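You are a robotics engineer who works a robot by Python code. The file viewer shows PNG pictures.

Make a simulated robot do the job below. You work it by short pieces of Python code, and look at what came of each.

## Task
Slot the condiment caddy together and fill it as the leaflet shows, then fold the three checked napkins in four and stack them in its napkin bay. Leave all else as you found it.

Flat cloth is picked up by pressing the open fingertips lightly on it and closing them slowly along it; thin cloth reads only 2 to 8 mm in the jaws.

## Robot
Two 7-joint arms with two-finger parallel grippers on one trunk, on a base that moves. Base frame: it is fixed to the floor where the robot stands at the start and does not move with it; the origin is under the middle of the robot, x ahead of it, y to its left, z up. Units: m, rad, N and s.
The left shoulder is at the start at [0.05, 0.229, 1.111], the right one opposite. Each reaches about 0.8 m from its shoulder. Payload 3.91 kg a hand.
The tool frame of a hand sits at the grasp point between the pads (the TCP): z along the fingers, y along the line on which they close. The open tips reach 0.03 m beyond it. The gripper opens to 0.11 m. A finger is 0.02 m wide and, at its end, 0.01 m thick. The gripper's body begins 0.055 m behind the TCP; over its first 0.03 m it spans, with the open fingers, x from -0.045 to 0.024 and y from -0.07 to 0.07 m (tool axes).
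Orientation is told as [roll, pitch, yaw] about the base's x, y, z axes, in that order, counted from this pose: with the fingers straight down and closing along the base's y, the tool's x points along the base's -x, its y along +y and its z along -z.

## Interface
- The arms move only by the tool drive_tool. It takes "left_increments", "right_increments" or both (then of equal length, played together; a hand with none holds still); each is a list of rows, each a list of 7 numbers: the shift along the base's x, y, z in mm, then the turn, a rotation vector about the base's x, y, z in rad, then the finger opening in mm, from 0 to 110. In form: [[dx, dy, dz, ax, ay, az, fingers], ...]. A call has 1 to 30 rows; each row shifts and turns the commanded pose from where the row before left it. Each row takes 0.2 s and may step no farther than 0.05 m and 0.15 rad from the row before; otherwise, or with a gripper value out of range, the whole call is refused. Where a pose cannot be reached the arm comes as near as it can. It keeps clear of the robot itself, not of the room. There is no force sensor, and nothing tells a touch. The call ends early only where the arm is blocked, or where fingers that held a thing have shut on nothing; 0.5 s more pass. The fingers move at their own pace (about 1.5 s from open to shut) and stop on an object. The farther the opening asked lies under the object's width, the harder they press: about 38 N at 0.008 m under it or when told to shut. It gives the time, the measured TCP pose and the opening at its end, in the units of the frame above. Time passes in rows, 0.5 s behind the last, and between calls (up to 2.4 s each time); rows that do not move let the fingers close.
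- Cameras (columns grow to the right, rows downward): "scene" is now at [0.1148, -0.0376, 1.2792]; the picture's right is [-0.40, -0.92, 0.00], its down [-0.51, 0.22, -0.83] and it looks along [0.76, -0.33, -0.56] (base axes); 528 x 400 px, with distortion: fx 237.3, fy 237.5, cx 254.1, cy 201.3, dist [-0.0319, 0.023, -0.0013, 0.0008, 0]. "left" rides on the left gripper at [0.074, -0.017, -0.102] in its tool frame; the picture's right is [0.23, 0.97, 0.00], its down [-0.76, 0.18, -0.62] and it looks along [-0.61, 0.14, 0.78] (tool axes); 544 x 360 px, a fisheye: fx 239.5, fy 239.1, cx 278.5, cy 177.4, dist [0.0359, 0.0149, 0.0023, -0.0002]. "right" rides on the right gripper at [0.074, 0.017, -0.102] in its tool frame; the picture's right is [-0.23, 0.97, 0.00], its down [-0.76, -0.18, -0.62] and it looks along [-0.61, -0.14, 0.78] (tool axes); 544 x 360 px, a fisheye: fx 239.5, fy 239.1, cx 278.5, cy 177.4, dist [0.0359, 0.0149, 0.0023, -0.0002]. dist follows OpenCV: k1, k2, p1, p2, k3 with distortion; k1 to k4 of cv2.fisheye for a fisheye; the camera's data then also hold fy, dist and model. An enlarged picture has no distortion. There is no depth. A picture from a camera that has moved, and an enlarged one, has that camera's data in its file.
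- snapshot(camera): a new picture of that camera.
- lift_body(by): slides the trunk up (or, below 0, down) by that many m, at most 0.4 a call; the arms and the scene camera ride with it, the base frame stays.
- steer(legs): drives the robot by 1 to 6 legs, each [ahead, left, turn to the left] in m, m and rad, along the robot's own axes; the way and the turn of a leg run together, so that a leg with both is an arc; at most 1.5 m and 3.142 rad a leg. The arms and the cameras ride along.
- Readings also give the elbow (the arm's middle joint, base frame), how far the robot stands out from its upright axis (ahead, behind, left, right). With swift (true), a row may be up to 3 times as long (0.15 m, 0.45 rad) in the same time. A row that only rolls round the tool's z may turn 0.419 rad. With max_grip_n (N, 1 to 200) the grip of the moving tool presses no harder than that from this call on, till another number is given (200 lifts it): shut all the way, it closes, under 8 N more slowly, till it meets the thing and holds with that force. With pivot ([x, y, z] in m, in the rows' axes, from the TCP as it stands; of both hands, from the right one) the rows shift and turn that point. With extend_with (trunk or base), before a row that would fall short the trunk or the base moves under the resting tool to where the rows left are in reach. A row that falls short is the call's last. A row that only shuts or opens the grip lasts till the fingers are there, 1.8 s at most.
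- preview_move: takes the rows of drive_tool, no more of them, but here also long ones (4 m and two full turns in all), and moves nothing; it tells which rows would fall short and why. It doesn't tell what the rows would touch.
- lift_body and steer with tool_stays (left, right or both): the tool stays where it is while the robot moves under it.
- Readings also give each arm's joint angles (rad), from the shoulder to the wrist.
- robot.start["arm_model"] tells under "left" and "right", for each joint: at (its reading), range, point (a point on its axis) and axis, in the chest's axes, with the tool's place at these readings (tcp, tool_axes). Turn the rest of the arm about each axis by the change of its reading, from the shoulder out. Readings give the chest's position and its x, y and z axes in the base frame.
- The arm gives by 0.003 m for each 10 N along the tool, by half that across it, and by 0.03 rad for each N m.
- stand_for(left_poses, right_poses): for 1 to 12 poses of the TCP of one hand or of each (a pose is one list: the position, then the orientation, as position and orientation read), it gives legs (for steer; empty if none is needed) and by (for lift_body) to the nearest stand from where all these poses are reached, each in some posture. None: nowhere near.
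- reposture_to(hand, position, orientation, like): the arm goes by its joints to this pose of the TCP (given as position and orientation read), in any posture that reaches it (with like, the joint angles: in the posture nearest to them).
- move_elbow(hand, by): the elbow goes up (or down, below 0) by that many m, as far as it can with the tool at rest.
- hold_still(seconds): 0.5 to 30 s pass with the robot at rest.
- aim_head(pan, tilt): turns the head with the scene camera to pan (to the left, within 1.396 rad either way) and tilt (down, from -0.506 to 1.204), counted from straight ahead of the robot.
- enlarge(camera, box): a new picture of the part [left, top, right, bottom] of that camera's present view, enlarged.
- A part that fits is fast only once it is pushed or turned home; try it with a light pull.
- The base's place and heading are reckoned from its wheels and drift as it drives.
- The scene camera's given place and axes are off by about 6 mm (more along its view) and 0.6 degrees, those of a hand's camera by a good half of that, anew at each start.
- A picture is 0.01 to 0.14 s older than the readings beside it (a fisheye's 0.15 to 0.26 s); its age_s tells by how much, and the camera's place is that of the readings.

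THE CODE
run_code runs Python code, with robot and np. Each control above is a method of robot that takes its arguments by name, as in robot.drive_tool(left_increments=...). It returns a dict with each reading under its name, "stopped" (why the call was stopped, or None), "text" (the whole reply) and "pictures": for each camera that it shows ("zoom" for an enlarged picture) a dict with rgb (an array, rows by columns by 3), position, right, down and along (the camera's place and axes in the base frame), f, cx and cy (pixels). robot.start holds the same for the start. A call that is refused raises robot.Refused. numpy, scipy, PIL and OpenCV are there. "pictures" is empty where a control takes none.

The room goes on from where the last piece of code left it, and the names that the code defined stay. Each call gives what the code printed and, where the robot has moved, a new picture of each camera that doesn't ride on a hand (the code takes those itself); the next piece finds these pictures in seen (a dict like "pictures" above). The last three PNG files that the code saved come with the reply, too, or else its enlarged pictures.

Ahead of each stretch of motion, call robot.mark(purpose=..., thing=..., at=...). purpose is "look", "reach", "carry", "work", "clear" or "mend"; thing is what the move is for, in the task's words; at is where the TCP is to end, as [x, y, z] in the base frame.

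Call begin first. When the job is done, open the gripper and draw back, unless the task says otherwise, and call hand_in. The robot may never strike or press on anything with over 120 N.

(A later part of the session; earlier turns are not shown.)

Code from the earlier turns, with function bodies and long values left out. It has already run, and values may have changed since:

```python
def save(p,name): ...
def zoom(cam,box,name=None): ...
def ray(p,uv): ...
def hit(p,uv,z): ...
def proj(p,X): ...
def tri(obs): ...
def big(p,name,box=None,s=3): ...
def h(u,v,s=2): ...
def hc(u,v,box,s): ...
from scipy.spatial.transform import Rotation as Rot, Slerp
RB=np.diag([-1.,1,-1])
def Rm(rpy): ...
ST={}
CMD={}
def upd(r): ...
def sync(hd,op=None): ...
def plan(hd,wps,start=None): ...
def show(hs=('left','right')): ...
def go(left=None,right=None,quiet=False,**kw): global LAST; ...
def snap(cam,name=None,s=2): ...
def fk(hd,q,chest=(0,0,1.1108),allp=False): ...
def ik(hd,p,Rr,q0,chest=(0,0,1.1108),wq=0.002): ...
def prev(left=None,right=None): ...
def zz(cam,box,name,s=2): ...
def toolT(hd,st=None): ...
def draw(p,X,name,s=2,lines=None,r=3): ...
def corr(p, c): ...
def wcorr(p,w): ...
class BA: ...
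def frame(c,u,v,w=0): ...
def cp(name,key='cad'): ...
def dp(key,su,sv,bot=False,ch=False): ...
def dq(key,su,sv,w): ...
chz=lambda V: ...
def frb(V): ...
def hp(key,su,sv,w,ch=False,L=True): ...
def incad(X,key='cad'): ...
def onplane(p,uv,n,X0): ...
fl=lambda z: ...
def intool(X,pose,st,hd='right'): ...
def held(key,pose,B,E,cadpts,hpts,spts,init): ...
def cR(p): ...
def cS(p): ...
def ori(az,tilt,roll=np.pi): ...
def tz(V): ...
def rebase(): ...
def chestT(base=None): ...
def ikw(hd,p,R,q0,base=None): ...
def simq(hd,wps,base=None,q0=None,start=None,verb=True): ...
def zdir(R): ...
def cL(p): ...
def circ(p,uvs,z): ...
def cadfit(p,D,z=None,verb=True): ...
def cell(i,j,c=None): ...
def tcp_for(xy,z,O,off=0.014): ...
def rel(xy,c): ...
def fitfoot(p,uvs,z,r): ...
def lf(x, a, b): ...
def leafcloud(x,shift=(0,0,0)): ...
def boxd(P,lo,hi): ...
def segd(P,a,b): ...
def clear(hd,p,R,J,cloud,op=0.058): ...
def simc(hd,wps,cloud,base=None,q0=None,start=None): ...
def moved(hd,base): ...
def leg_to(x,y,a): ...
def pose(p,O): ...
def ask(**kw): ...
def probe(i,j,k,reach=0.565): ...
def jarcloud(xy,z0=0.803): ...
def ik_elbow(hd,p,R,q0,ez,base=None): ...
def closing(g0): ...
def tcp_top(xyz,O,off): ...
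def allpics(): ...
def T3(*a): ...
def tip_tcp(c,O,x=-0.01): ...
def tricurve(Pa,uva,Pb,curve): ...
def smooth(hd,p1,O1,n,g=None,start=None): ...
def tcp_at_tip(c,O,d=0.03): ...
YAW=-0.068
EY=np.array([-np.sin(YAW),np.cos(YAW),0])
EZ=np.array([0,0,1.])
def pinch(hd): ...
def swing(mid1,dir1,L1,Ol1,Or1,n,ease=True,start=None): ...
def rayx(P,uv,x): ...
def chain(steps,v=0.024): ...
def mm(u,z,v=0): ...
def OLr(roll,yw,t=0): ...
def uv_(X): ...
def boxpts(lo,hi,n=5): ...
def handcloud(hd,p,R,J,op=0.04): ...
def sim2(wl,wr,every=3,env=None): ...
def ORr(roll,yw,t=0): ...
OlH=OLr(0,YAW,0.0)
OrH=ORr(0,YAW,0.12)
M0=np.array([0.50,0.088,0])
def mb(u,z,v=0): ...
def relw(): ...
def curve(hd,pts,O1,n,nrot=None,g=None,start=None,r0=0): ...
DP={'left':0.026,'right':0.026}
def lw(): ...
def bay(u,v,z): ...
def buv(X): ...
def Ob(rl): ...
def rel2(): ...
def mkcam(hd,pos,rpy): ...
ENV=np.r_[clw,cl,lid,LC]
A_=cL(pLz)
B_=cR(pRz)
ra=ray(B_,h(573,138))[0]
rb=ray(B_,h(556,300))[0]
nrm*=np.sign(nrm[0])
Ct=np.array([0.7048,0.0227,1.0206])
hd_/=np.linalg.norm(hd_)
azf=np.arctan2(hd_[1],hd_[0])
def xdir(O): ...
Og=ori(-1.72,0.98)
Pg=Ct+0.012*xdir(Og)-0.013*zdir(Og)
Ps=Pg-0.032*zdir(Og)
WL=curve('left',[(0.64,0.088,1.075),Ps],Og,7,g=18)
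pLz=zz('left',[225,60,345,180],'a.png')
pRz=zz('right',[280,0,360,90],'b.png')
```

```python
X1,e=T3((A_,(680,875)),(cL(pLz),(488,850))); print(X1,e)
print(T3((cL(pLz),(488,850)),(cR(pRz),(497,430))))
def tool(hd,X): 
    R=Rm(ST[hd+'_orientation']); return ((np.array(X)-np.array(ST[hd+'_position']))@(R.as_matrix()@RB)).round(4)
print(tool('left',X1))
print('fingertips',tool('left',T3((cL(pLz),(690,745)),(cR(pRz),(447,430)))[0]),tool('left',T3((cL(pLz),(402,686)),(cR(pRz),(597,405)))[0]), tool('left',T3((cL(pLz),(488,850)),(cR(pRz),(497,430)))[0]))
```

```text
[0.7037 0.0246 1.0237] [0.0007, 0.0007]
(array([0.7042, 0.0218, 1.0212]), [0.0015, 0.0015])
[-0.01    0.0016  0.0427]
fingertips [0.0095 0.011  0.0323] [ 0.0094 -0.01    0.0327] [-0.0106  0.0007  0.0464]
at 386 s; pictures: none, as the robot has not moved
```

```python
Og=CMD['left'][1]; d=0.031*zdir(Og)+0.002*xdir(Og)
go([dict(d=d*0.45,n=1),dict(d=d*0.35,n=1),dict(d=d*0.2,n=1)])
pLz=zz('left',[225,80,345,200],'a.png'); pRz=zz('right',[280,0,360,90],'b.png')
```

```text
left [0.7058 0.0273 1.04  ] [0.    0.981 1.426] open 0.0185 q [1.292, 0.585, -1.316, 1.056, -0.866, 1.241, -1.379] elb [0.4589, 0.3169, 1.1602]
t 387.1 base [0.1207, -0.0444, -0.081] chest [0.1202, -0.0416, 1.2292]
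at 387 s; pictures: scene, a.png, b.png
```

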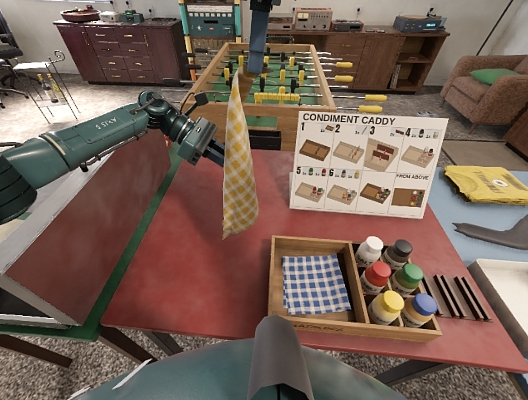

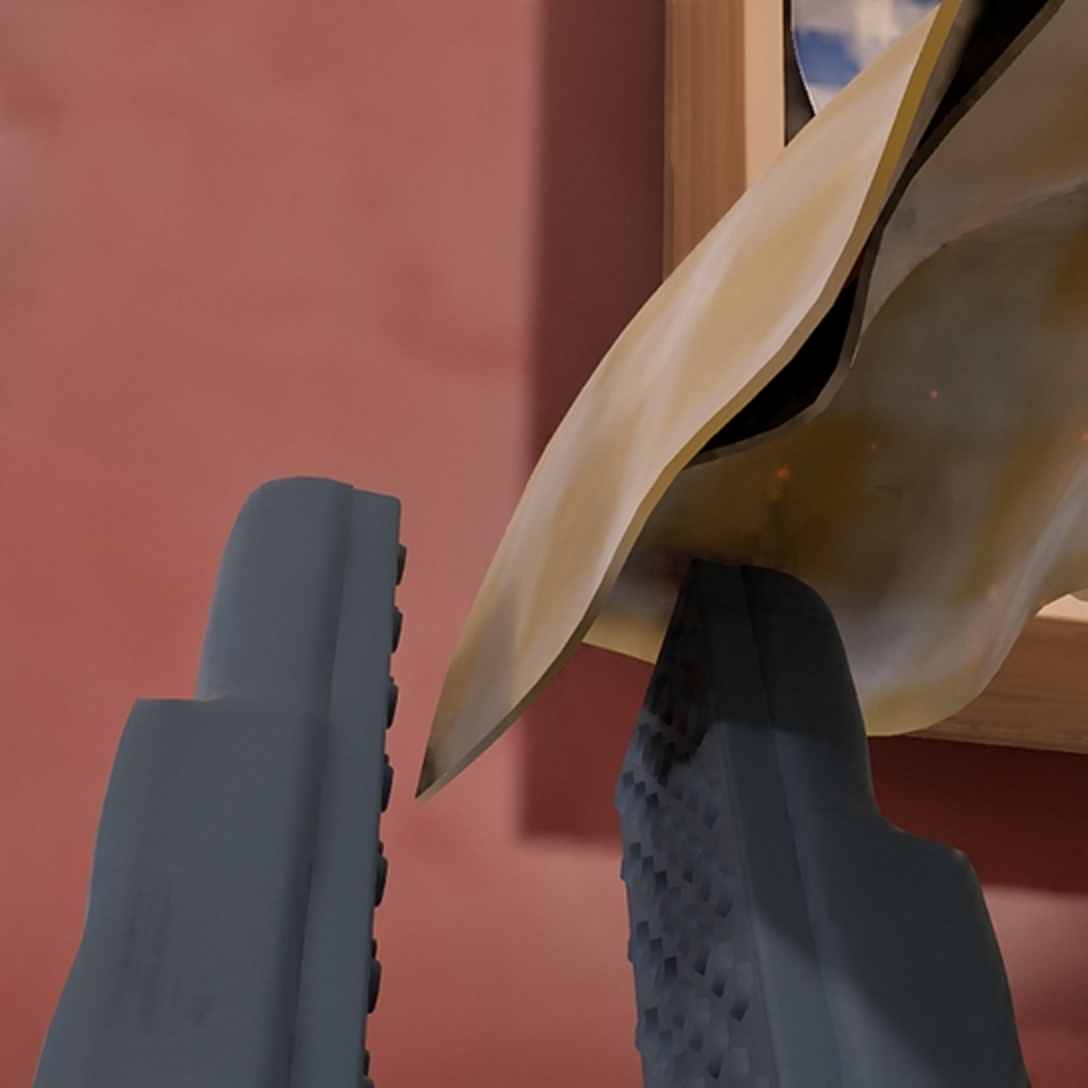

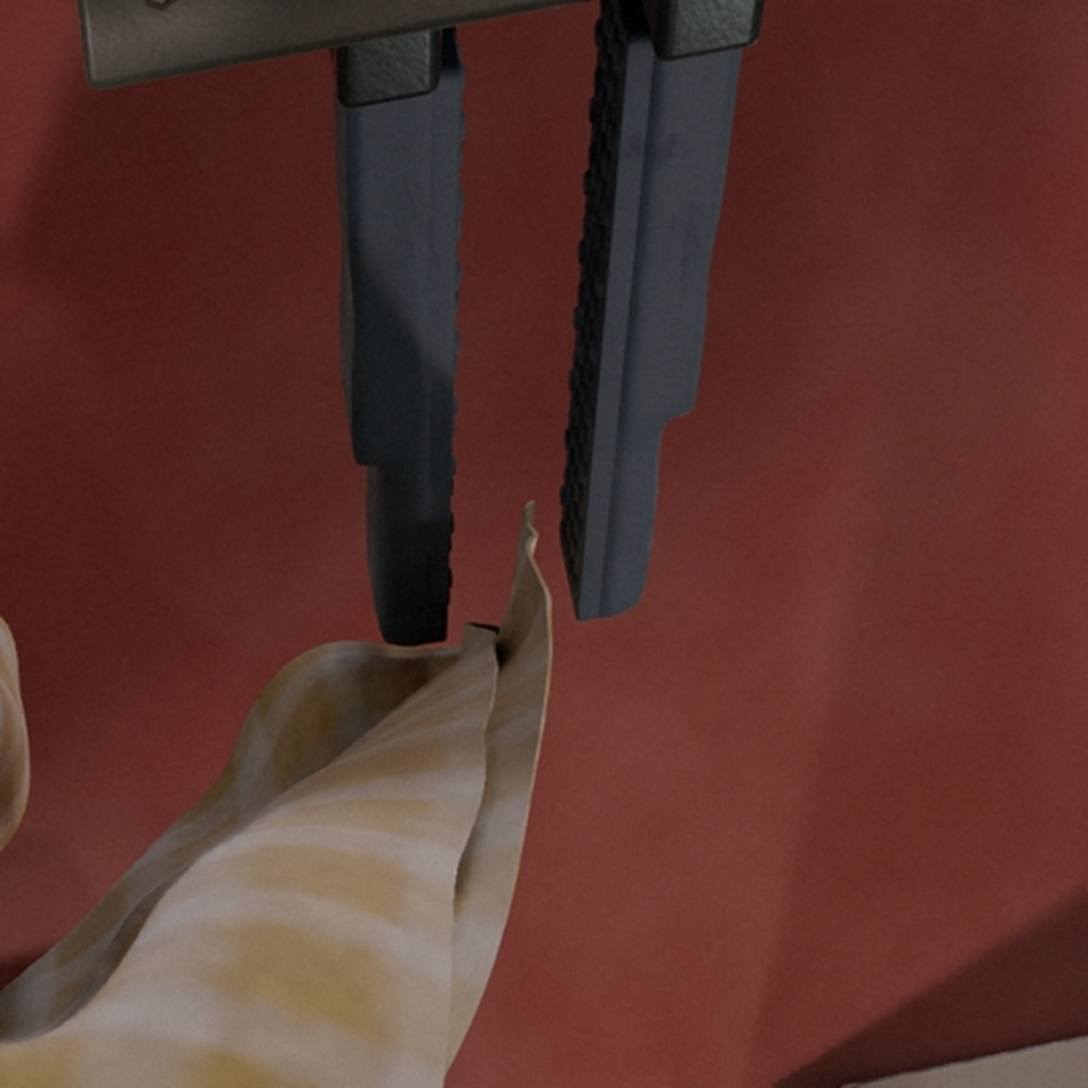

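```python
print(tool('left',T3((cL(pLz),(420,797)),(cR(pRz),(530,503)))[0]))
print('tips',tool('left',T3((cL(pLz),(694,560)),(cR(pRz),(445,640)))[0]),tool('left',T3((cL(pLz),(399,498)),(cR(pRz),(581,618)))[0]))
oc=[(530,503),(527,530),(535,537),(533,560),(550,600),(548,700),(530,810)]
for q in [(540,690),(610,585),(680,465),(770,370)]:
    X,e,k=tricurve(cL(pLz),q,cR(pRz),oc); print(q,tool('left',X),e,k)
```

```text
[-0.0091 -0.0044  0.0252]
tips [0.0094 0.011  0.0321] [ 0.0094 -0.0099  0.0325]
(540, 690) [ 0.0096 -0.0007  0.0123] [0.0019, 0.0019] [530. 503.]
(610, 585) [0.0208 0.0007 0.0051] [0.0012, 0.0012] [530. 503.]
(680, 465) [ 0.0309  0.0019 -0.0013] [0.0004, 0.0004] [530. 503.]
(770, 370) [ 0.0387  0.0033 -0.0066] [0.0005, 0.0005] [530. 503.]
at 387 s; pictures: none, as the robot has not moved
```

```python
d=0.009*zdir(Og)+0.003*xdir(Og)
go([dict(d=d,n=1),dict(g=0,n=1)])
pLz=zz('left',[225,80,345,200],'a.png'); pRz=zz('right',[280,0,360,90],'b.png')
```

```text
left [0.7037 0.0184 1.0376] [0.002 0.981 1.426] open 0.0017 q [1.286, 0.574, -1.319, 1.068, -0.873, 1.223, -1.367] elb [0.4611, 0.314, 1.1581]
t 388.3 base [0.1207, -0.0444, -0.081] chest [0.1202, -0.0417, 1.2292]
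at 389 s; pictures: scene, a.png, b.png
```

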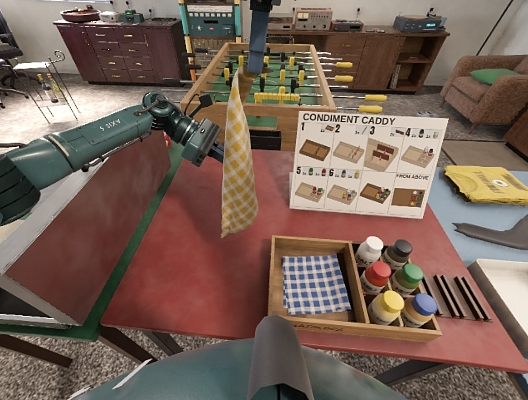

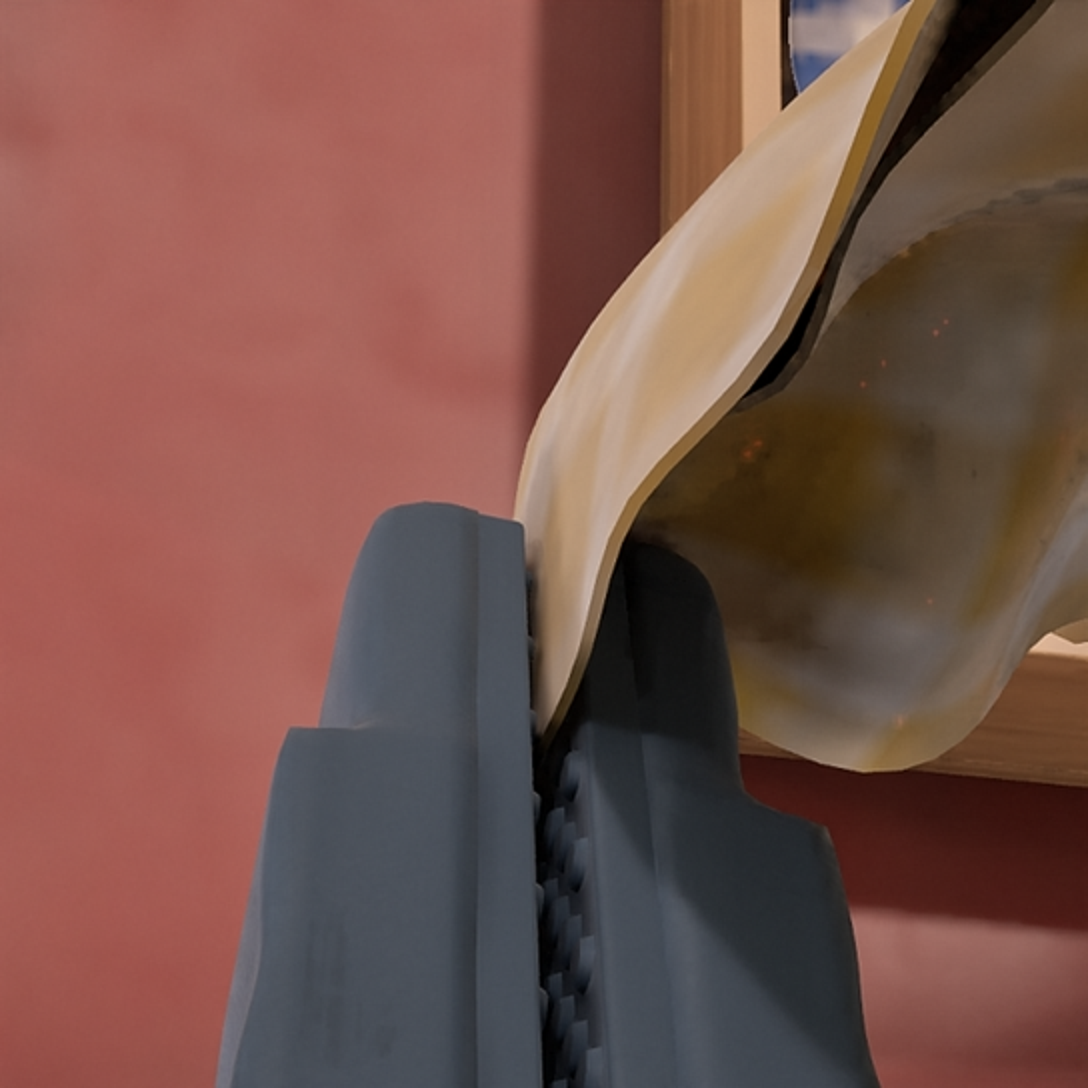

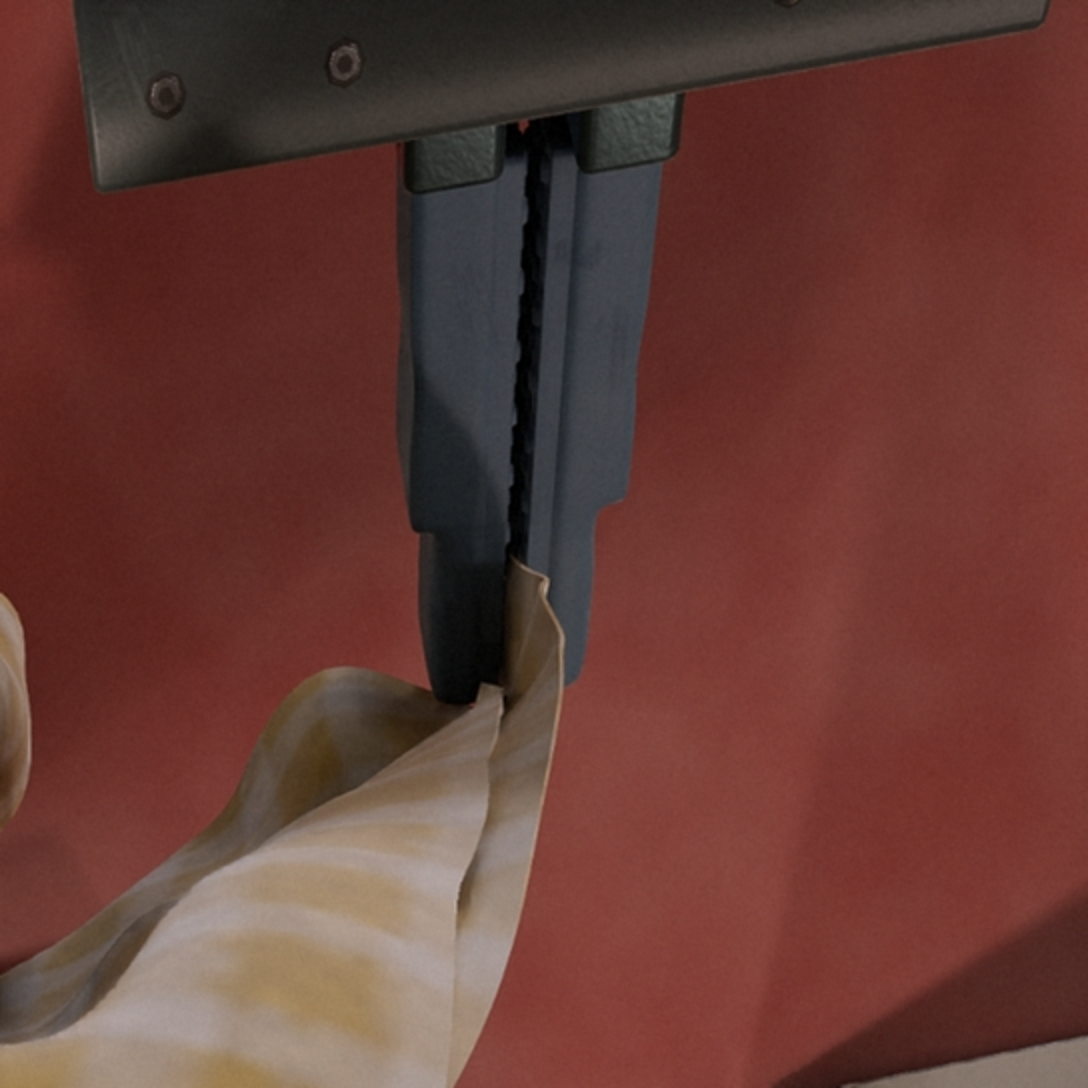

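```python
DP['left']=0.022
a,b=pinch('left'),pinch('right'); print(a,b,np.linalg.norm(a-b))
WL,WR=swing(M0+EZ*1.15+EY*0.008,EY,0.248,OlH,OrH,15)
sim2(WL,WR,2,ENV)
print(robot.preview_move(left_increments=plan('left',WL)[0],right_increments=plan('right',WR)[0])['text'])
```

```text
[ 0.7013 -0.0006  1.0252] [ 0.6302 -0.0374  1.2641] 0.25194209153296865
2 L [0.689 0.042 1.043] [ 1.3  0.7 -1.4  1.2 -0.9  1.2 -1.3] R [ 0.615 -0.045  1.287] [ 2.2 -0.  -1.8  0.9 -0.9  1.7 -0.6] err 0.0 hh 0.115 cam Lenv 0.046 fore Renv 0.349 upper
4 L [0.667 0.076 1.054] [ 1.4  0.8 -1.4  1.4 -1.   1.2 -1.2] R [ 0.595 -0.051  1.279] [ 2.2  0.1 -1.8  1.1 -0.9  1.7 -0.6] err 0.0 hh 0.120 cam Lenv 0.052 fore Renv 0.349 upper
6 L [0.638 0.114 1.072] [ 1.5  0.9 -1.4  1.5 -1.1  1.3 -1. ] R [ 0.572 -0.057  1.265] [ 2.2  0.1 -1.8  1.3 -0.9  1.6 -0.5] err 0.0 hh 0.126 cam Lenv 0.072 fore Renv 0.350 upper
8 L [0.605 0.151 1.095] [ 1.6  1.  -1.5  1.7 -1.2  1.4 -0.9] R [ 0.549 -0.058  1.245] [ 2.2  0.2 -1.8  1.4 -0.9  1.5 -0.4] err 0.0 hh 0.107 cam Lenv 0.099 box Renv 0.350 upper
10 L [0.571 0.182 1.122] [ 1.7  1.1 -1.5  1.8 -1.3  1.6 -0.8] R [ 0.527 -0.054  1.222] [ 2.2  0.2 -1.8  1.6 -0.9  1.4 -0.3] err 0.0 hh 0.079 cam Lenv 0.096 box Renv 0.339 fing
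12 L [0.541 0.203 1.146] [ 1.8  1.2 -1.4  2.  -1.3  1.7 -0.7] R [ 0.509 -0.045  1.2  ] [ 2.2  0.2 -1.8  1.7 -0.9  1.4 -0.3] err 0.0 hh 0.059 cam Lenv 0.112 box Renv 0.318 fing
14 L [0.517 0.216 1.165] [ 1.8  1.2 -1.4  2.  -1.3  1.8 -0.7] R [ 0.496 -0.035  1.182] [ 2.2  0.2 -1.8  1.7 -1.   1.3 -0.2] err 0.0 hh 0.044 cam Lenv 0.113 fing Renv 0.301 fing
15 L [0.509 0.22  1.172] [ 1.8  1.2 -1.4  2.1 -1.3  1.9 -0.6] R [ 0.492 -0.031  1.176] [ 2.2  0.2 -1.8  1.7 -1.   1.3 -0.2] err 0.0 hh 0.039 cam Lenv 0.117 fing Renv 0.295 fing
every row is in reach
at 389 s; pictures: scene
```

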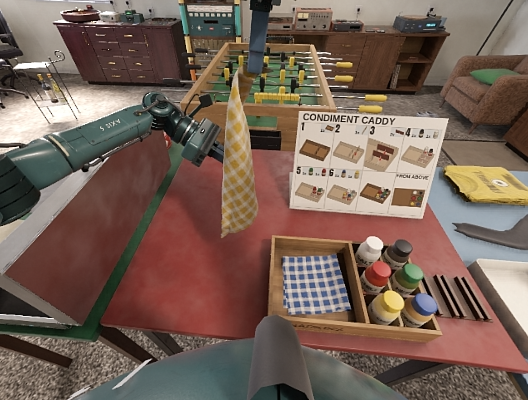

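```python
robot.mark(purpose='work',thing='yellow checked napkin',at=[0.509,0.22,1.172])
go(WL,WR)
pZ=zz('scene',[70,140,290,310],'a.png'); pL=snap('left','b.png'); pR=snap('right','c.png')
```

```text
left [0.5079 0.2211 1.1727] [-0.007  0.     1.508] open 0.0017 q [1.881, 1.189, -1.464, 2.063, -1.279, 1.854, -0.632] elb [0.337, 0.4518, 1.272]
right [ 0.4926 -0.0329  1.176 ] [ 0.005  0.126 -1.635] open 0.0019 q [2.173, 0.22, -1.791, 1.738, -0.981, 1.295, -0.18] elb [0.4032, -0.3419, 1.3989]
t 392.1 base [0.1207, -0.0444, -0.081] chest [0.1201, -0.0415, 1.2292]
at 393 s; pictures: scene, a.png, b.png, c.png
```

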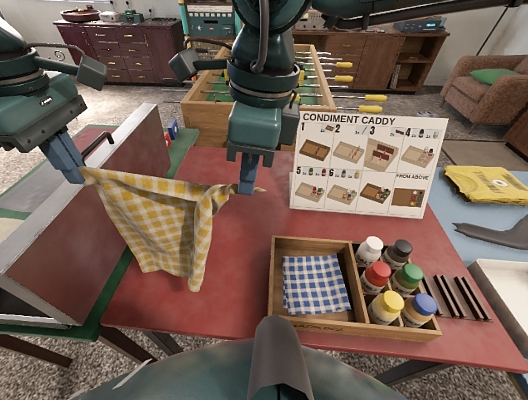

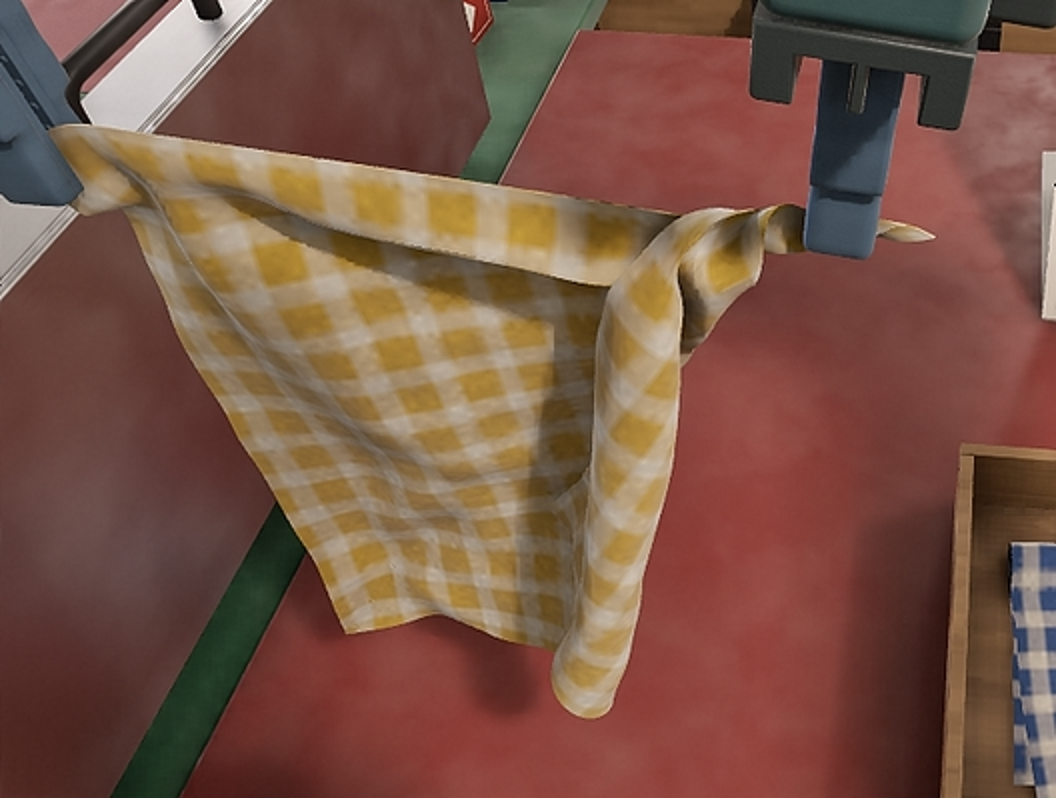

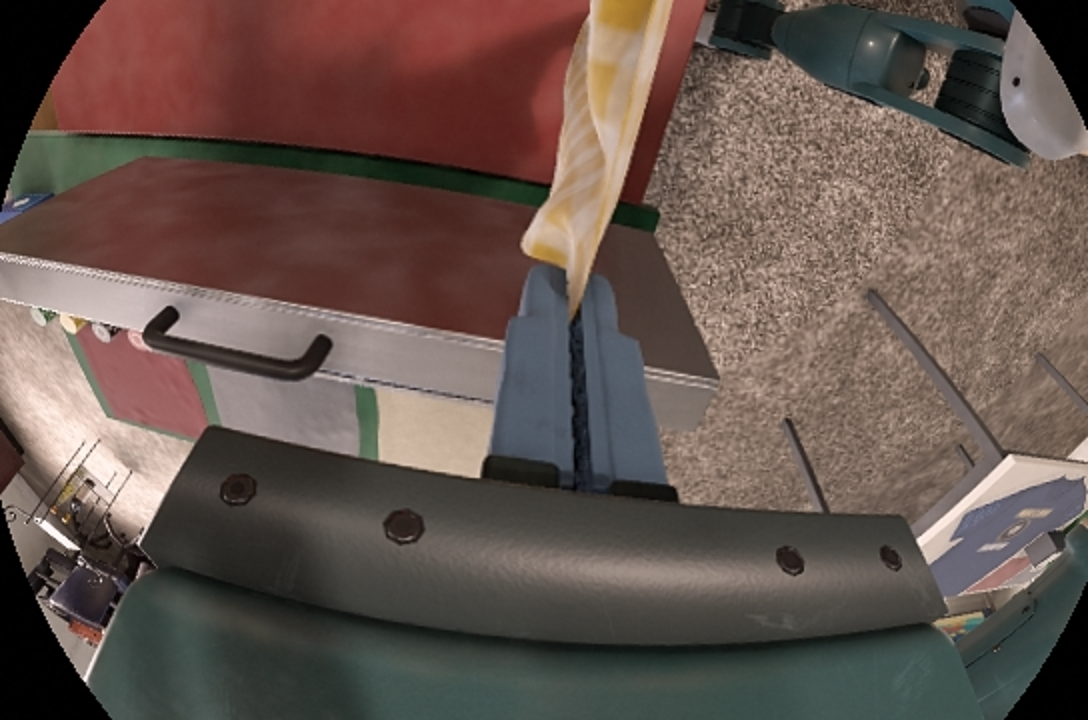

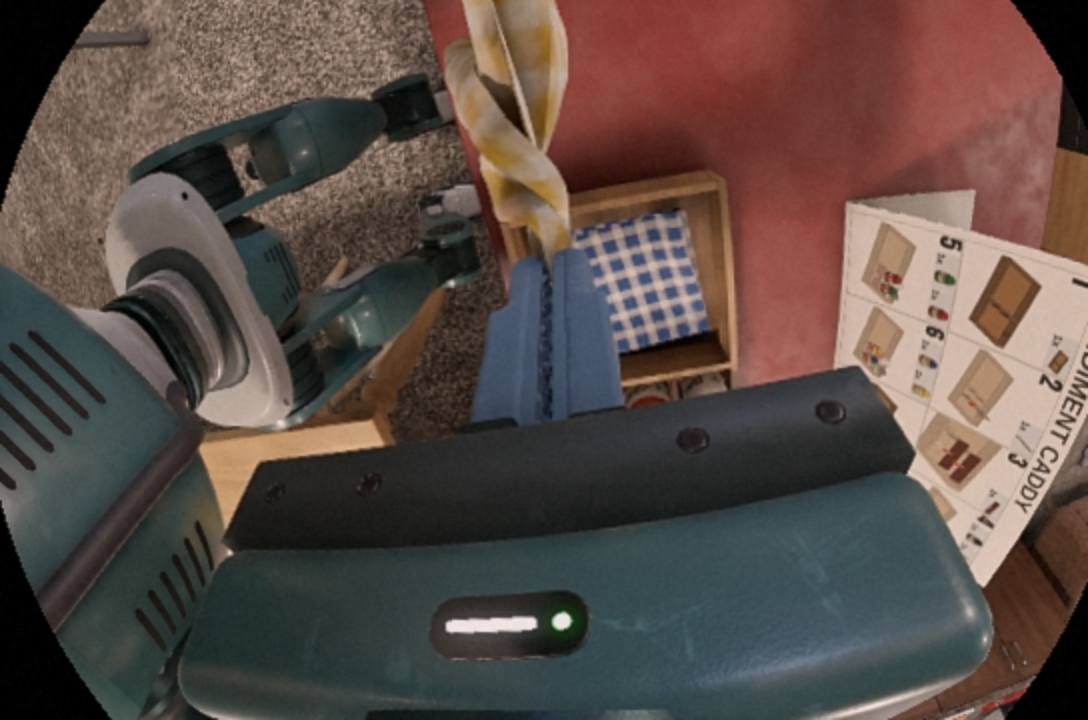

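```python
a1=np.array([0.60,0.06,1.255]); b1=np.array([0.59,-0.045,1.045]); print(np.linalg.norm(a1-b1))
OLt=ori(-np.pi/2+YAW,-0.15); ORg=ori(1.55,1.05)
WL,WR=swing((a1+b1)/2,a1-b1,np.linalg.norm(a1-b1),OLt,ORg,13)
WR2=WR+[dict(g=34,n=1),dict(d=-0.025*zdir(ORg),n=1),dict(d=-0.03*zdir(ORg),n=1),dict(d=-0.02*zdir(ORg),n=1)]
sim2(WL,WR2,3,ENV)
rl=plan('left',WL)[0]; rr=plan('right',WR2)[0]; rl+= [[0,0,0,0,0,0,0]]*(len(rr)-len(rl))
print(robot.preview_move(left_increments=rl,right_increments=rr)['text'])
```

```text
0.23499999999999996
3 L [0.526 0.2   1.196] [ 1.9  1.1 -1.5  2.  -1.3  1.9 -0.6] R [ 0.509 -0.047  1.151] [ 2.1  0.3 -1.8  1.8 -1.   1.1 -0.2] err 0.0 hh 0.043 cam Lenv 0.125 fing Renv 0.269 fing
6 L [0.551 0.161 1.23 ] [ 2.   0.9 -1.5  1.8 -1.2  2.  -0.6] R [ 0.535 -0.063  1.114] [ 1.9  0.5 -1.8  1.9 -1.1  0.9 -0.4] err 0.0 hh 0.063 cam Lenv 0.161 fing Renv 0.232 fing
9 L [0.577 0.11  1.259] [ 2.   0.6 -1.5  1.6 -1.2  2.  -0.5] R [ 0.563 -0.069  1.081] [ 1.7  0.6 -1.7  1.8 -1.   0.8 -0.7] err 0.0 hh 0.094 cam Lenv 0.184 upper Renv 0.202 fing
12 L [0.596 0.066 1.274] [ 2.1  0.5 -1.6  1.4 -1.2  2.  -0.6] R [ 0.585 -0.068  1.061] [ 1.4  0.6 -1.6  1.7 -0.9  0.7 -1. ] err 0.0 hh 0.124 cam Lenv 0.200 upper Renv 0.187 fing
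15 L [0.6   0.057 1.277] [ 2.1  0.4 -1.6  1.4 -1.2  2.  -0.6] R [ 0.589 -0.089  1.07 ] [ 1.4  0.7 -1.5  1.7 -0.8  0.8 -1.1] err 0.0 hh 0.144 cam Lenv 0.211 upper Renv 0.185 fing
17 L [0.6   0.057 1.277] [ 2.1  0.4 -1.6  1.4 -1.2  2.  -0.6] R [ 0.588 -0.133  1.095] [ 1.4  0.8 -1.5  1.7 -0.8  0.9 -1.1] err 0.0 hh 0.144 cam Lenv 0.212 upper Renv 0.198 box
every row is in reach
at 393 s; pictures: scene
```

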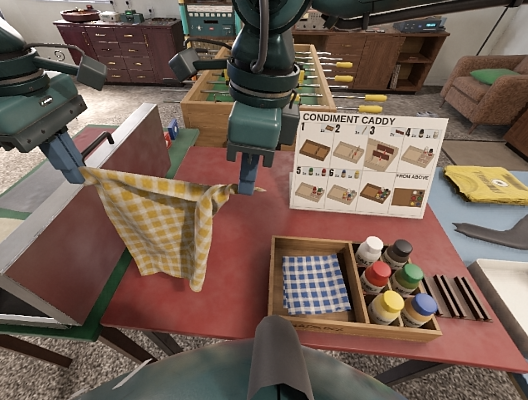

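```python
WR2=WR+[dict(g=34,n=1),dict(d=-0.02*zdir(ORg),n=1),dict(d=-0.015*zdir(ORg),n=1)]
robot.mark(purpose='mend',thing='yellow checked napkin',at=[0.6,0.057,1.277])
go(WL,WR2)
upd(robot.hold_still(seconds=3))
pZ=zz('scene',[140,60,320,280],'a.png'); pL=snap('left','b.png'); pR=snap('right','c.png')
```

```text
left [0.5996 0.0578 1.2775] [-0.002 -0.149  1.508] open 0.0017 q [2.262, 0.407, -1.85, 1.372, -1.051, 1.834, -0.651] elb [0.424, 0.269, 1.4101]
right [ 0.5898 -0.1001  1.0757] [ 0.007  1.052 -1.593] open 0.0338 q [1.4, 0.724, -1.522, 1.682, -0.848, 0.782, -1.059] elb [0.3781, -0.4829, 1.187]
t 397.1 base [0.1207, -0.0444, -0.081] chest [0.1201, -0.0418, 1.2281]
at 400 s; pictures: scene, a.png, b.png, c.png
```

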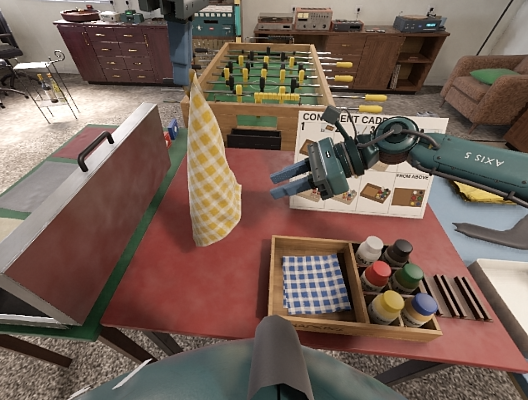

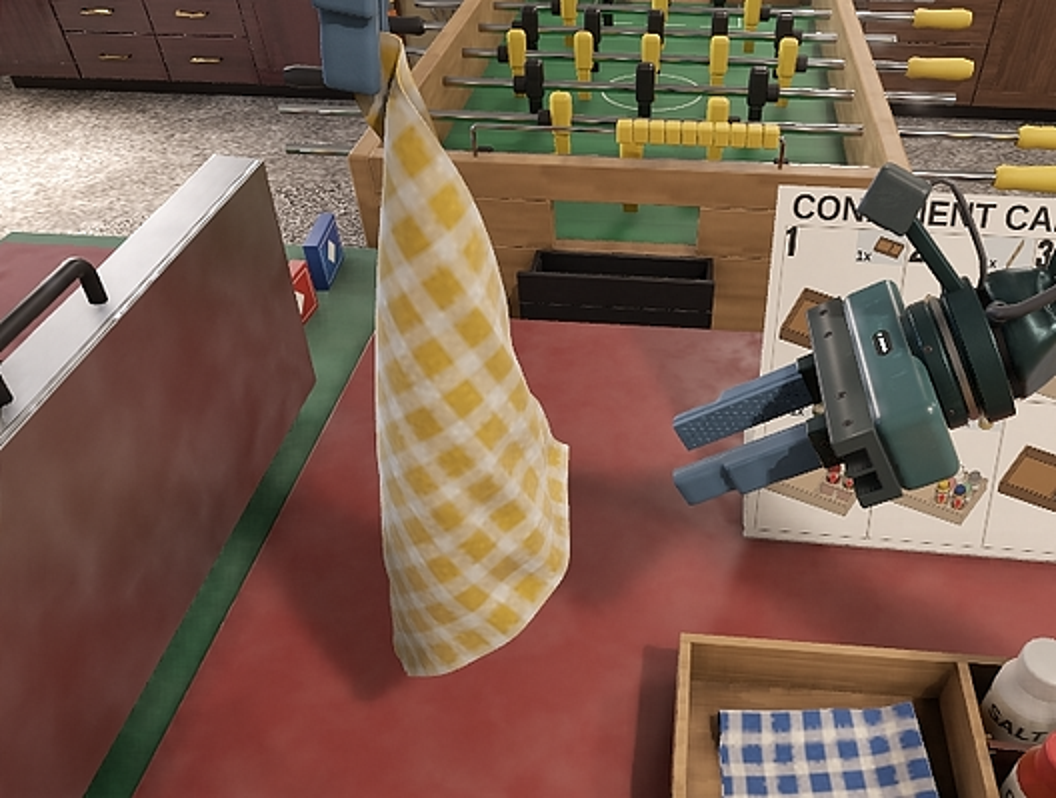

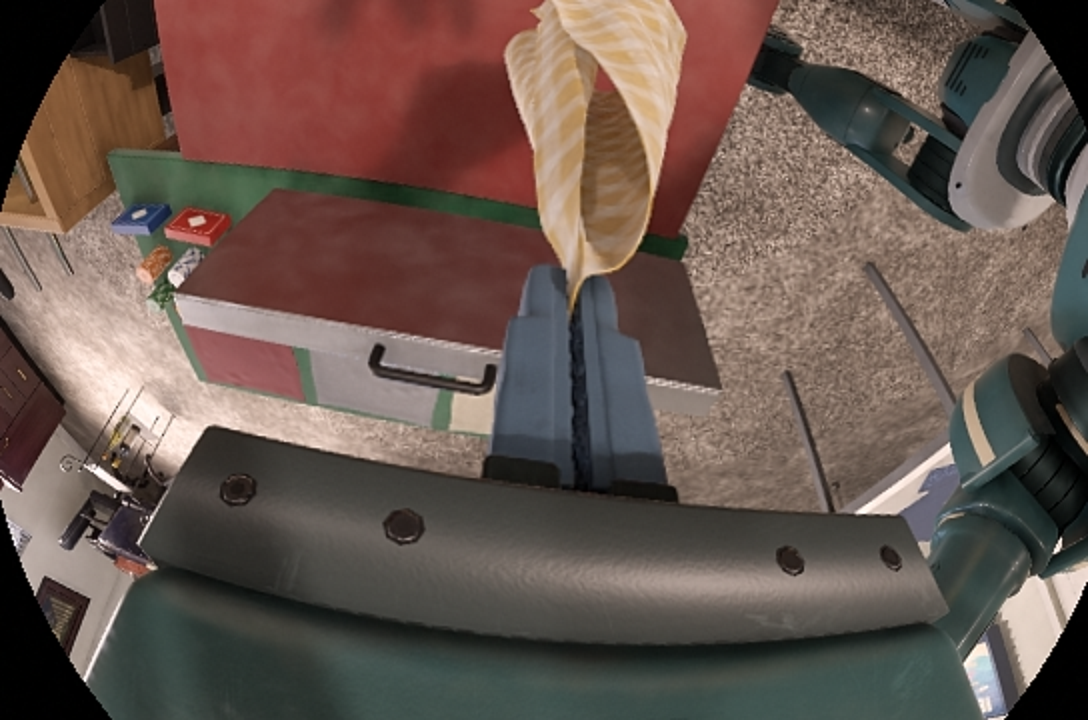

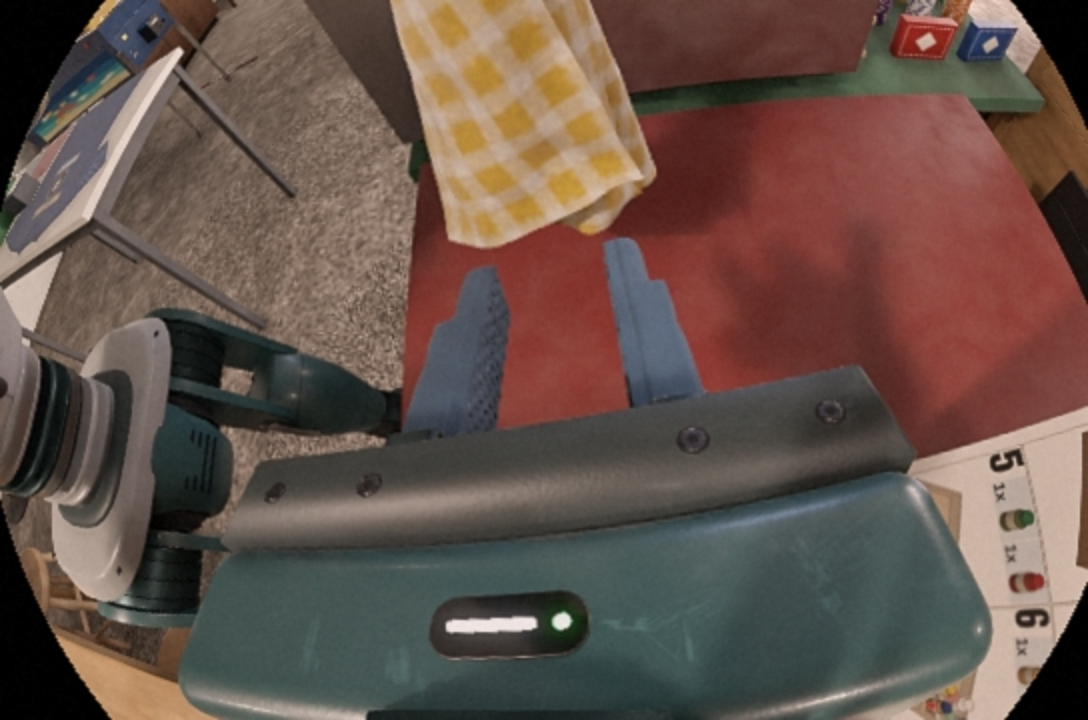

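```python
pZ=zz('scene',[200,160,270,230],'a.png'); pLz=zz('left',[245,0,355,70],'b.png'); pRz=zz('right',[210,10,340,130],'c.png')
```

```text
at 400 s; pictures: a.png, b.png, c.png
```

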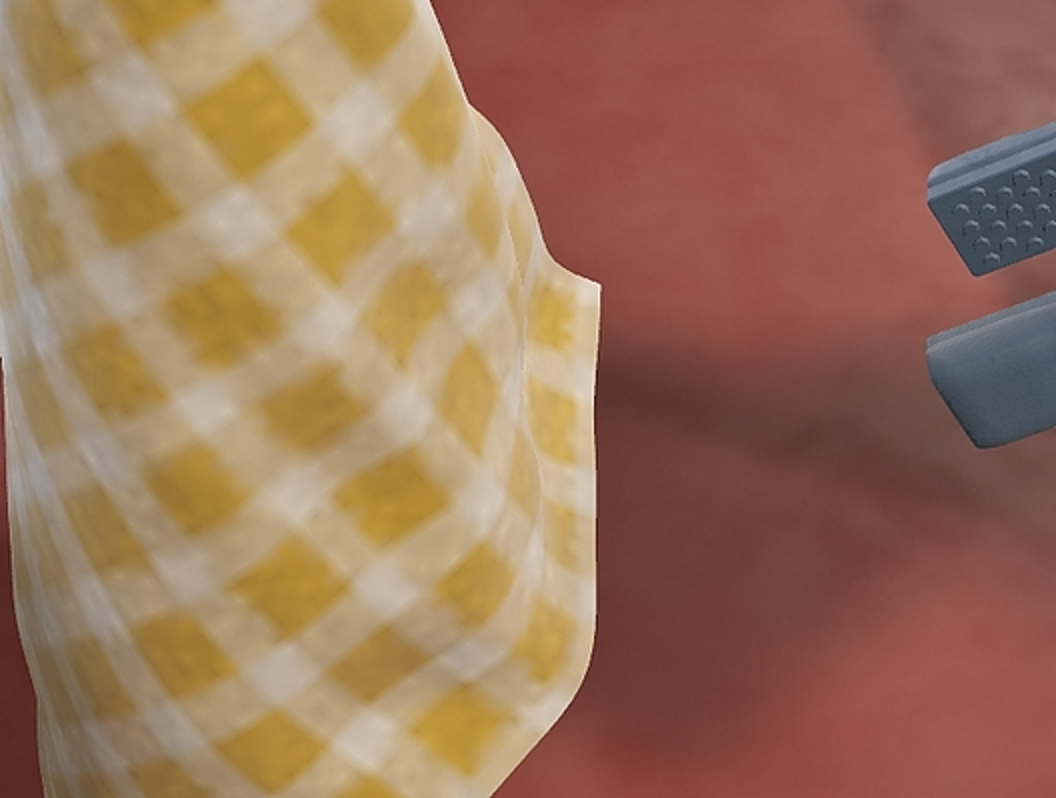

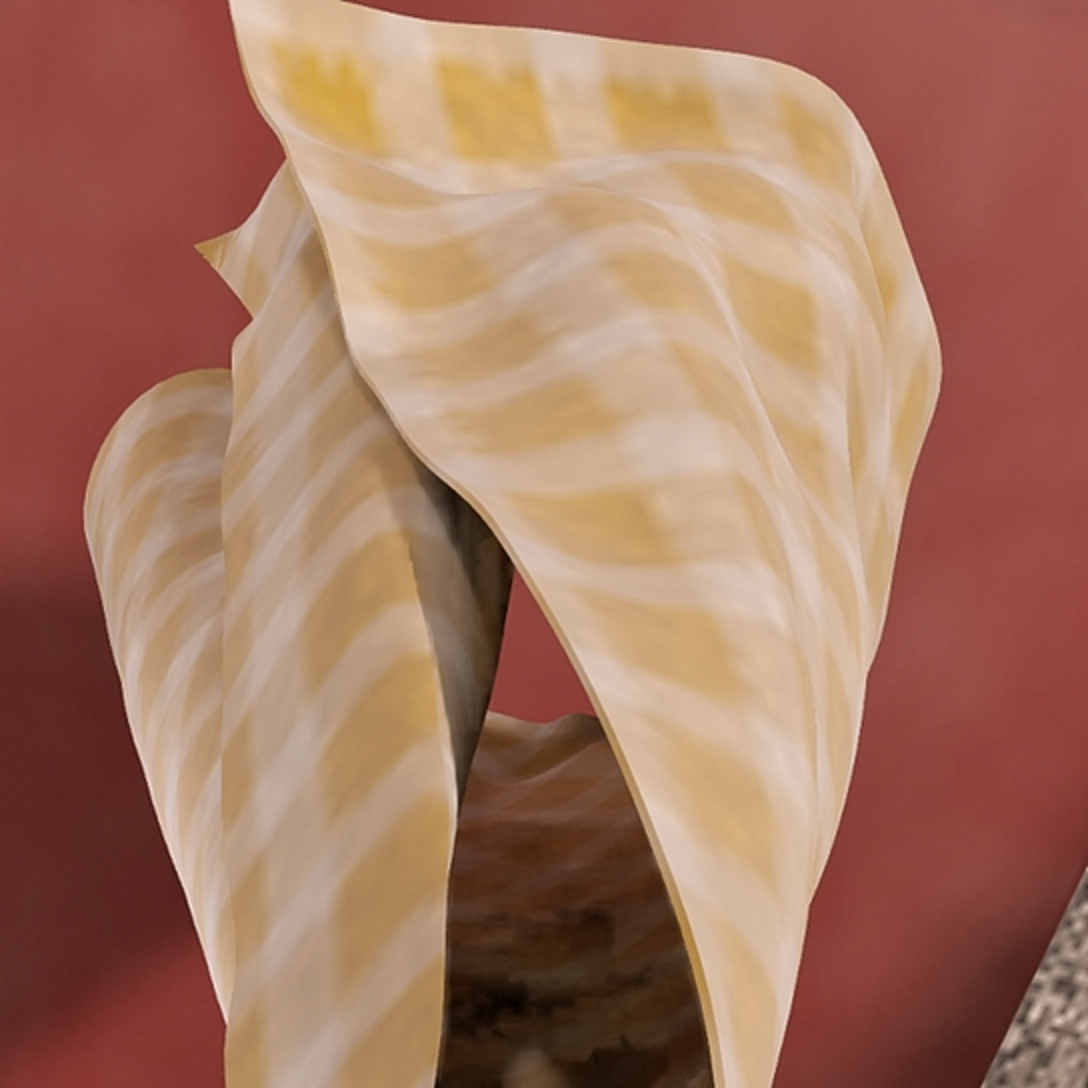

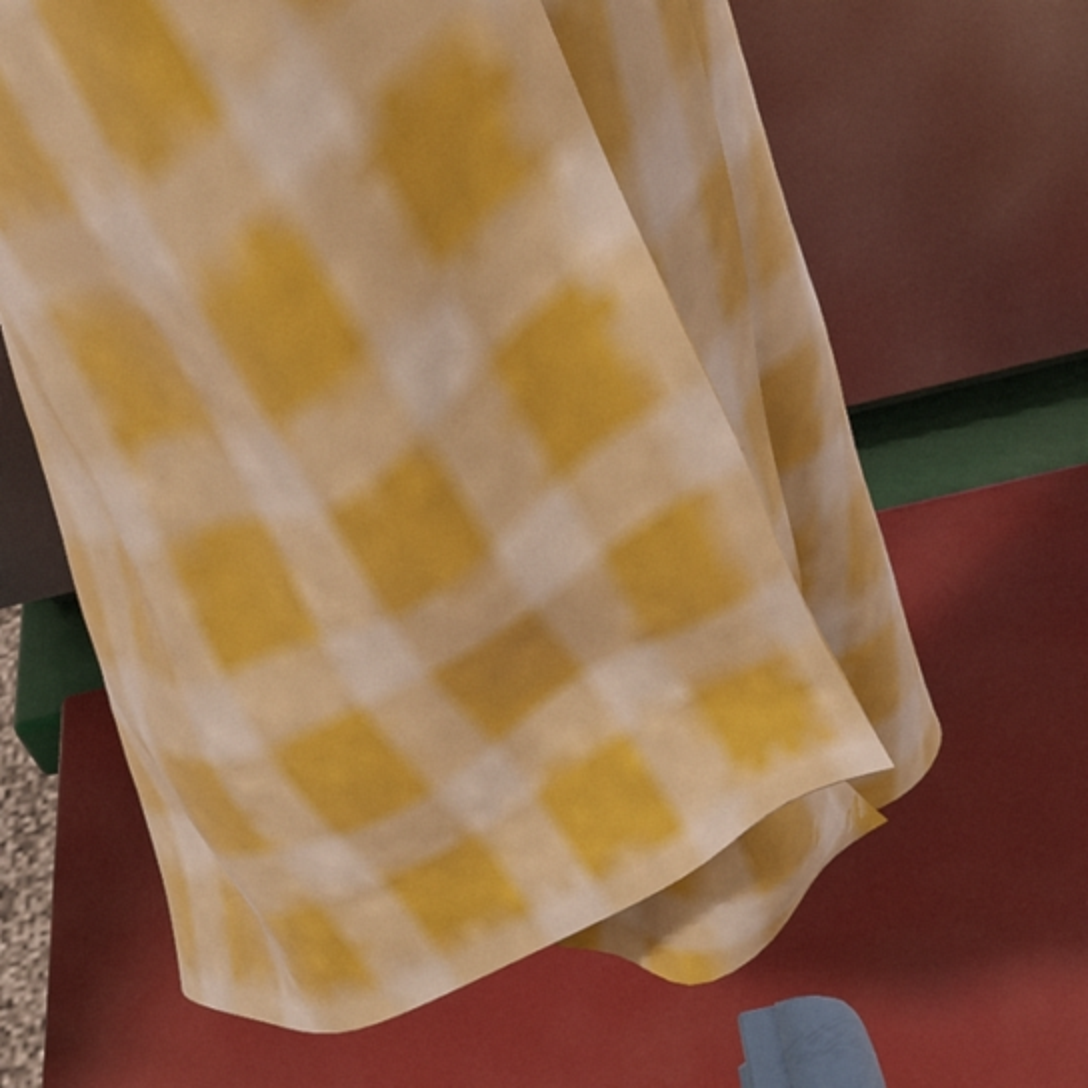

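```python
S_,L_,R_=cS(pZ),cL(pLz),cR(pRz)
Cc=T3((S_,(600,286)),(R_,(893,766))); print('corner',Cc)
q1=T3((S_,(553,317)),(L_,(320,88)),(R_,(760,715))); q2=T3((S_,(552,420)),(L_,(493,105)),(R_,(612,805))); q3=T3((S_,(565,540)),(L_,(665,110)),(R_,(460,895)))
for q in (q1,q2,q3): print(q)
print('other',T3((L_,(195,245)),(R_,(888,821))))
ec=[(228,-30),(245,70),(290,155),(330,260),(345,340),(420,460),(500,540),(600,700),(690,950)]
for q in [(800,590),(730,430),(640,235),(545,10)]: print(q,tricurve(R_,q,L_,ec))
print(pinch('left'))
```

```text
corner (array([ 0.632 , -0.0102,  1.0251]), [0.0014, 0.0014])
(array([ 0.6183, -0.0047,  1.0308]), [0.0027, 0.0038, 0.0026])
(array([ 0.5977, -0.0059,  1.0236]), [0.0027, 0.0036, 0.0026])
(array([ 0.5753, -0.0086,  1.016 ]), [0.0028, 0.0035, 0.0035])
other (array([0.6365, 0.0141, 0.9874]), [0.0004, 0.0004])
(800, 590) (array([ 0.6239, -0.0051,  1.0516]), [0.0, 0.0], array([276.875 , 130.2083]))
(730, 430) (array([ 0.6189, -0.0011,  1.0696]), [0.0, 0.0], array([308.3333, 203.125 ]))
(640, 235) (array([0.6135, 0.006 , 1.0862]), [0.0, 0.0], array([340.625 , 316.6667]))
(545, 10) (array([0.6087, 0.0089, 1.1047]), [0.0, 0.0], array([376.25, 390.  ]))
[0.6   0.06  1.255]
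at 400 s; pictures: none, as the robot has not moved
```

```python
ax0=pinch('left'); C0=np.array([0.632,-0.0102,1.0251])
for psi,azr in [(-1.0,2.05),(-1.2,1.9)]:
    Rz=Rot.from_euler('z',psi); C1=ax0+Rz.apply(C0-ax0); OL1=Rz*CMD['left'][1]; PL1=ax0-DP['left']*zdir(OL1)
    Og=ori(azr,1.1); Pg=C1+0.013*xdir(Og)-0.004*zdir(Og); Ps=Pg-0.07*zdir(Og)
    WL=smooth('left',PL1,OL1,14); WR=smooth('right',Ps,Og,14,30)
    print(psi,C1,Pg,Ps,max(np.linalg.norm(r[3:6]) for r in plan('left',WL)[0])); sim2(WL,WR+[dict(p=Pg,n=3)],7,ENV)
```

```text
-1.0 [ 0.5582 -0.0049  1.0251] [ 0.5571 -0.0028  1.0385] [ 0.5859 -0.0581  1.0703] 0.11126046697815742
7 L [0.598 0.058 1.277] [ 2.2  0.5 -1.8  1.4 -1.1  1.8 -1.1] R [ 0.587 -0.078  1.073] [ 1.4  0.6 -1.5  1.5 -0.7  1.1 -1.3] err 0.0 hh 0.139 cam Lenv 0.223 upper Renv 0.198 fing
14 L [0.597 0.058 1.277] [ 2.2  0.5 -1.7  1.5 -1.2  1.8 -1.6] R [ 0.586 -0.058  1.07 ] [ 1.4  0.4 -1.4  1.2 -0.7  1.3 -1.5] err 0.0 hh 0.121 fing Lenv 0.218 upper Renv 0.197 upper
17 L [0.597 0.058 1.277] [ 2.2  0.5 -1.7  1.5 -1.2  1.8 -1.6] R [ 0.557 -0.003  1.039] [ 1.3  0.3 -1.5  1.3 -0.7  1.2 -1.4] err 0.0 hh 0.085 fing Lenv 0.218 upper Renv 0.166 box
-1.2 [0.5462 0.0047 1.0251] [0.5454 0.0069 1.0385] [ 0.5656 -0.0521  1.0703] 0.13351256037378895
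7 L [0.598 0.058 1.277] [ 2.2  0.5 -1.8  1.5 -1.1  1.8 -1.2] R [ 0.577 -0.075  1.073] [ 1.4  0.6 -1.5  1.6 -0.8  0.9 -1.2] err 0.0 hh 0.139 cam Lenv 0.222 upper Renv 0.198 box
14 L [0.597 0.059 1.277] [ 2.2  0.5 -1.7  1.5 -1.2  1.8 -1.8] R [ 0.566 -0.052  1.07 ] [ 1.3  0.5 -1.5  1.5 -0.7  1.1 -1.3] err 0.0 hh 0.118 fing Lenv 0.216 upper Renv 0.195 upper
17 L [0.597 0.059 1.277] [ 2.2  0.5 -1.7  1.5 -1.2  1.8 -1.8] R [0.545 0.007 1.039] [ 1.3  0.4 -1.5  1.5 -0.8  0.9 -1.3] err 0.0 hh 0.083 fing Lenv 0.216 upper Renv 0.166 box
at 400 s; pictures: none, as the robot has not moved
```

```python
psi,azr=-1.0,2.05
Rz=Rot.from_euler('z',psi); C1=ax0+Rz.apply(C0-ax0); OL1=Rz*CMD['left'][1]; PL1=ax0-DP['left']*zdir(OL1)
Og=ori(azr,1.1); Pg=C1+0.013*xdir(Og)-0.004*zdir(Og); Ps=Pg-0.075*zdir(Og)
robot.mark(purpose='mend',thing='yellow checked napkin',at=[float(x) for x in Pg])
go(smooth('left',PL1,OL1,14),smooth('right',Ps,Og,14,30))
upd(robot.hold_still(seconds=2))
pZ=zz('scene',[175,160,265,250],'a.png'); pLz=zz('left',[235,0,355,70],'b.png'); pRz=zz('right',[200,20,340,160],'c.png')
```

```text
left [0.5972 0.0596 1.2777] [-0.002 -0.15   0.508] open 0.0017 q [2.196, 0.51, -1.693, 1.511, -1.189, 1.789, -1.56] elb [0.4269, 0.2981, 1.3908]
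right [ 0.589  -0.065   1.0729] [ 0.004  1.1   -1.093] open 0.0299 q [1.358, 0.407, -1.44, 1.223, -0.679, 1.333, -1.477] elb [0.4289, -0.4008, 1.1699]
t 403.6 base [0.1207, -0.0444, -0.081] chest [0.1202, -0.0416, 1.2293]
at 406 s; pictures: scene, a.png, b.png, c.png
```

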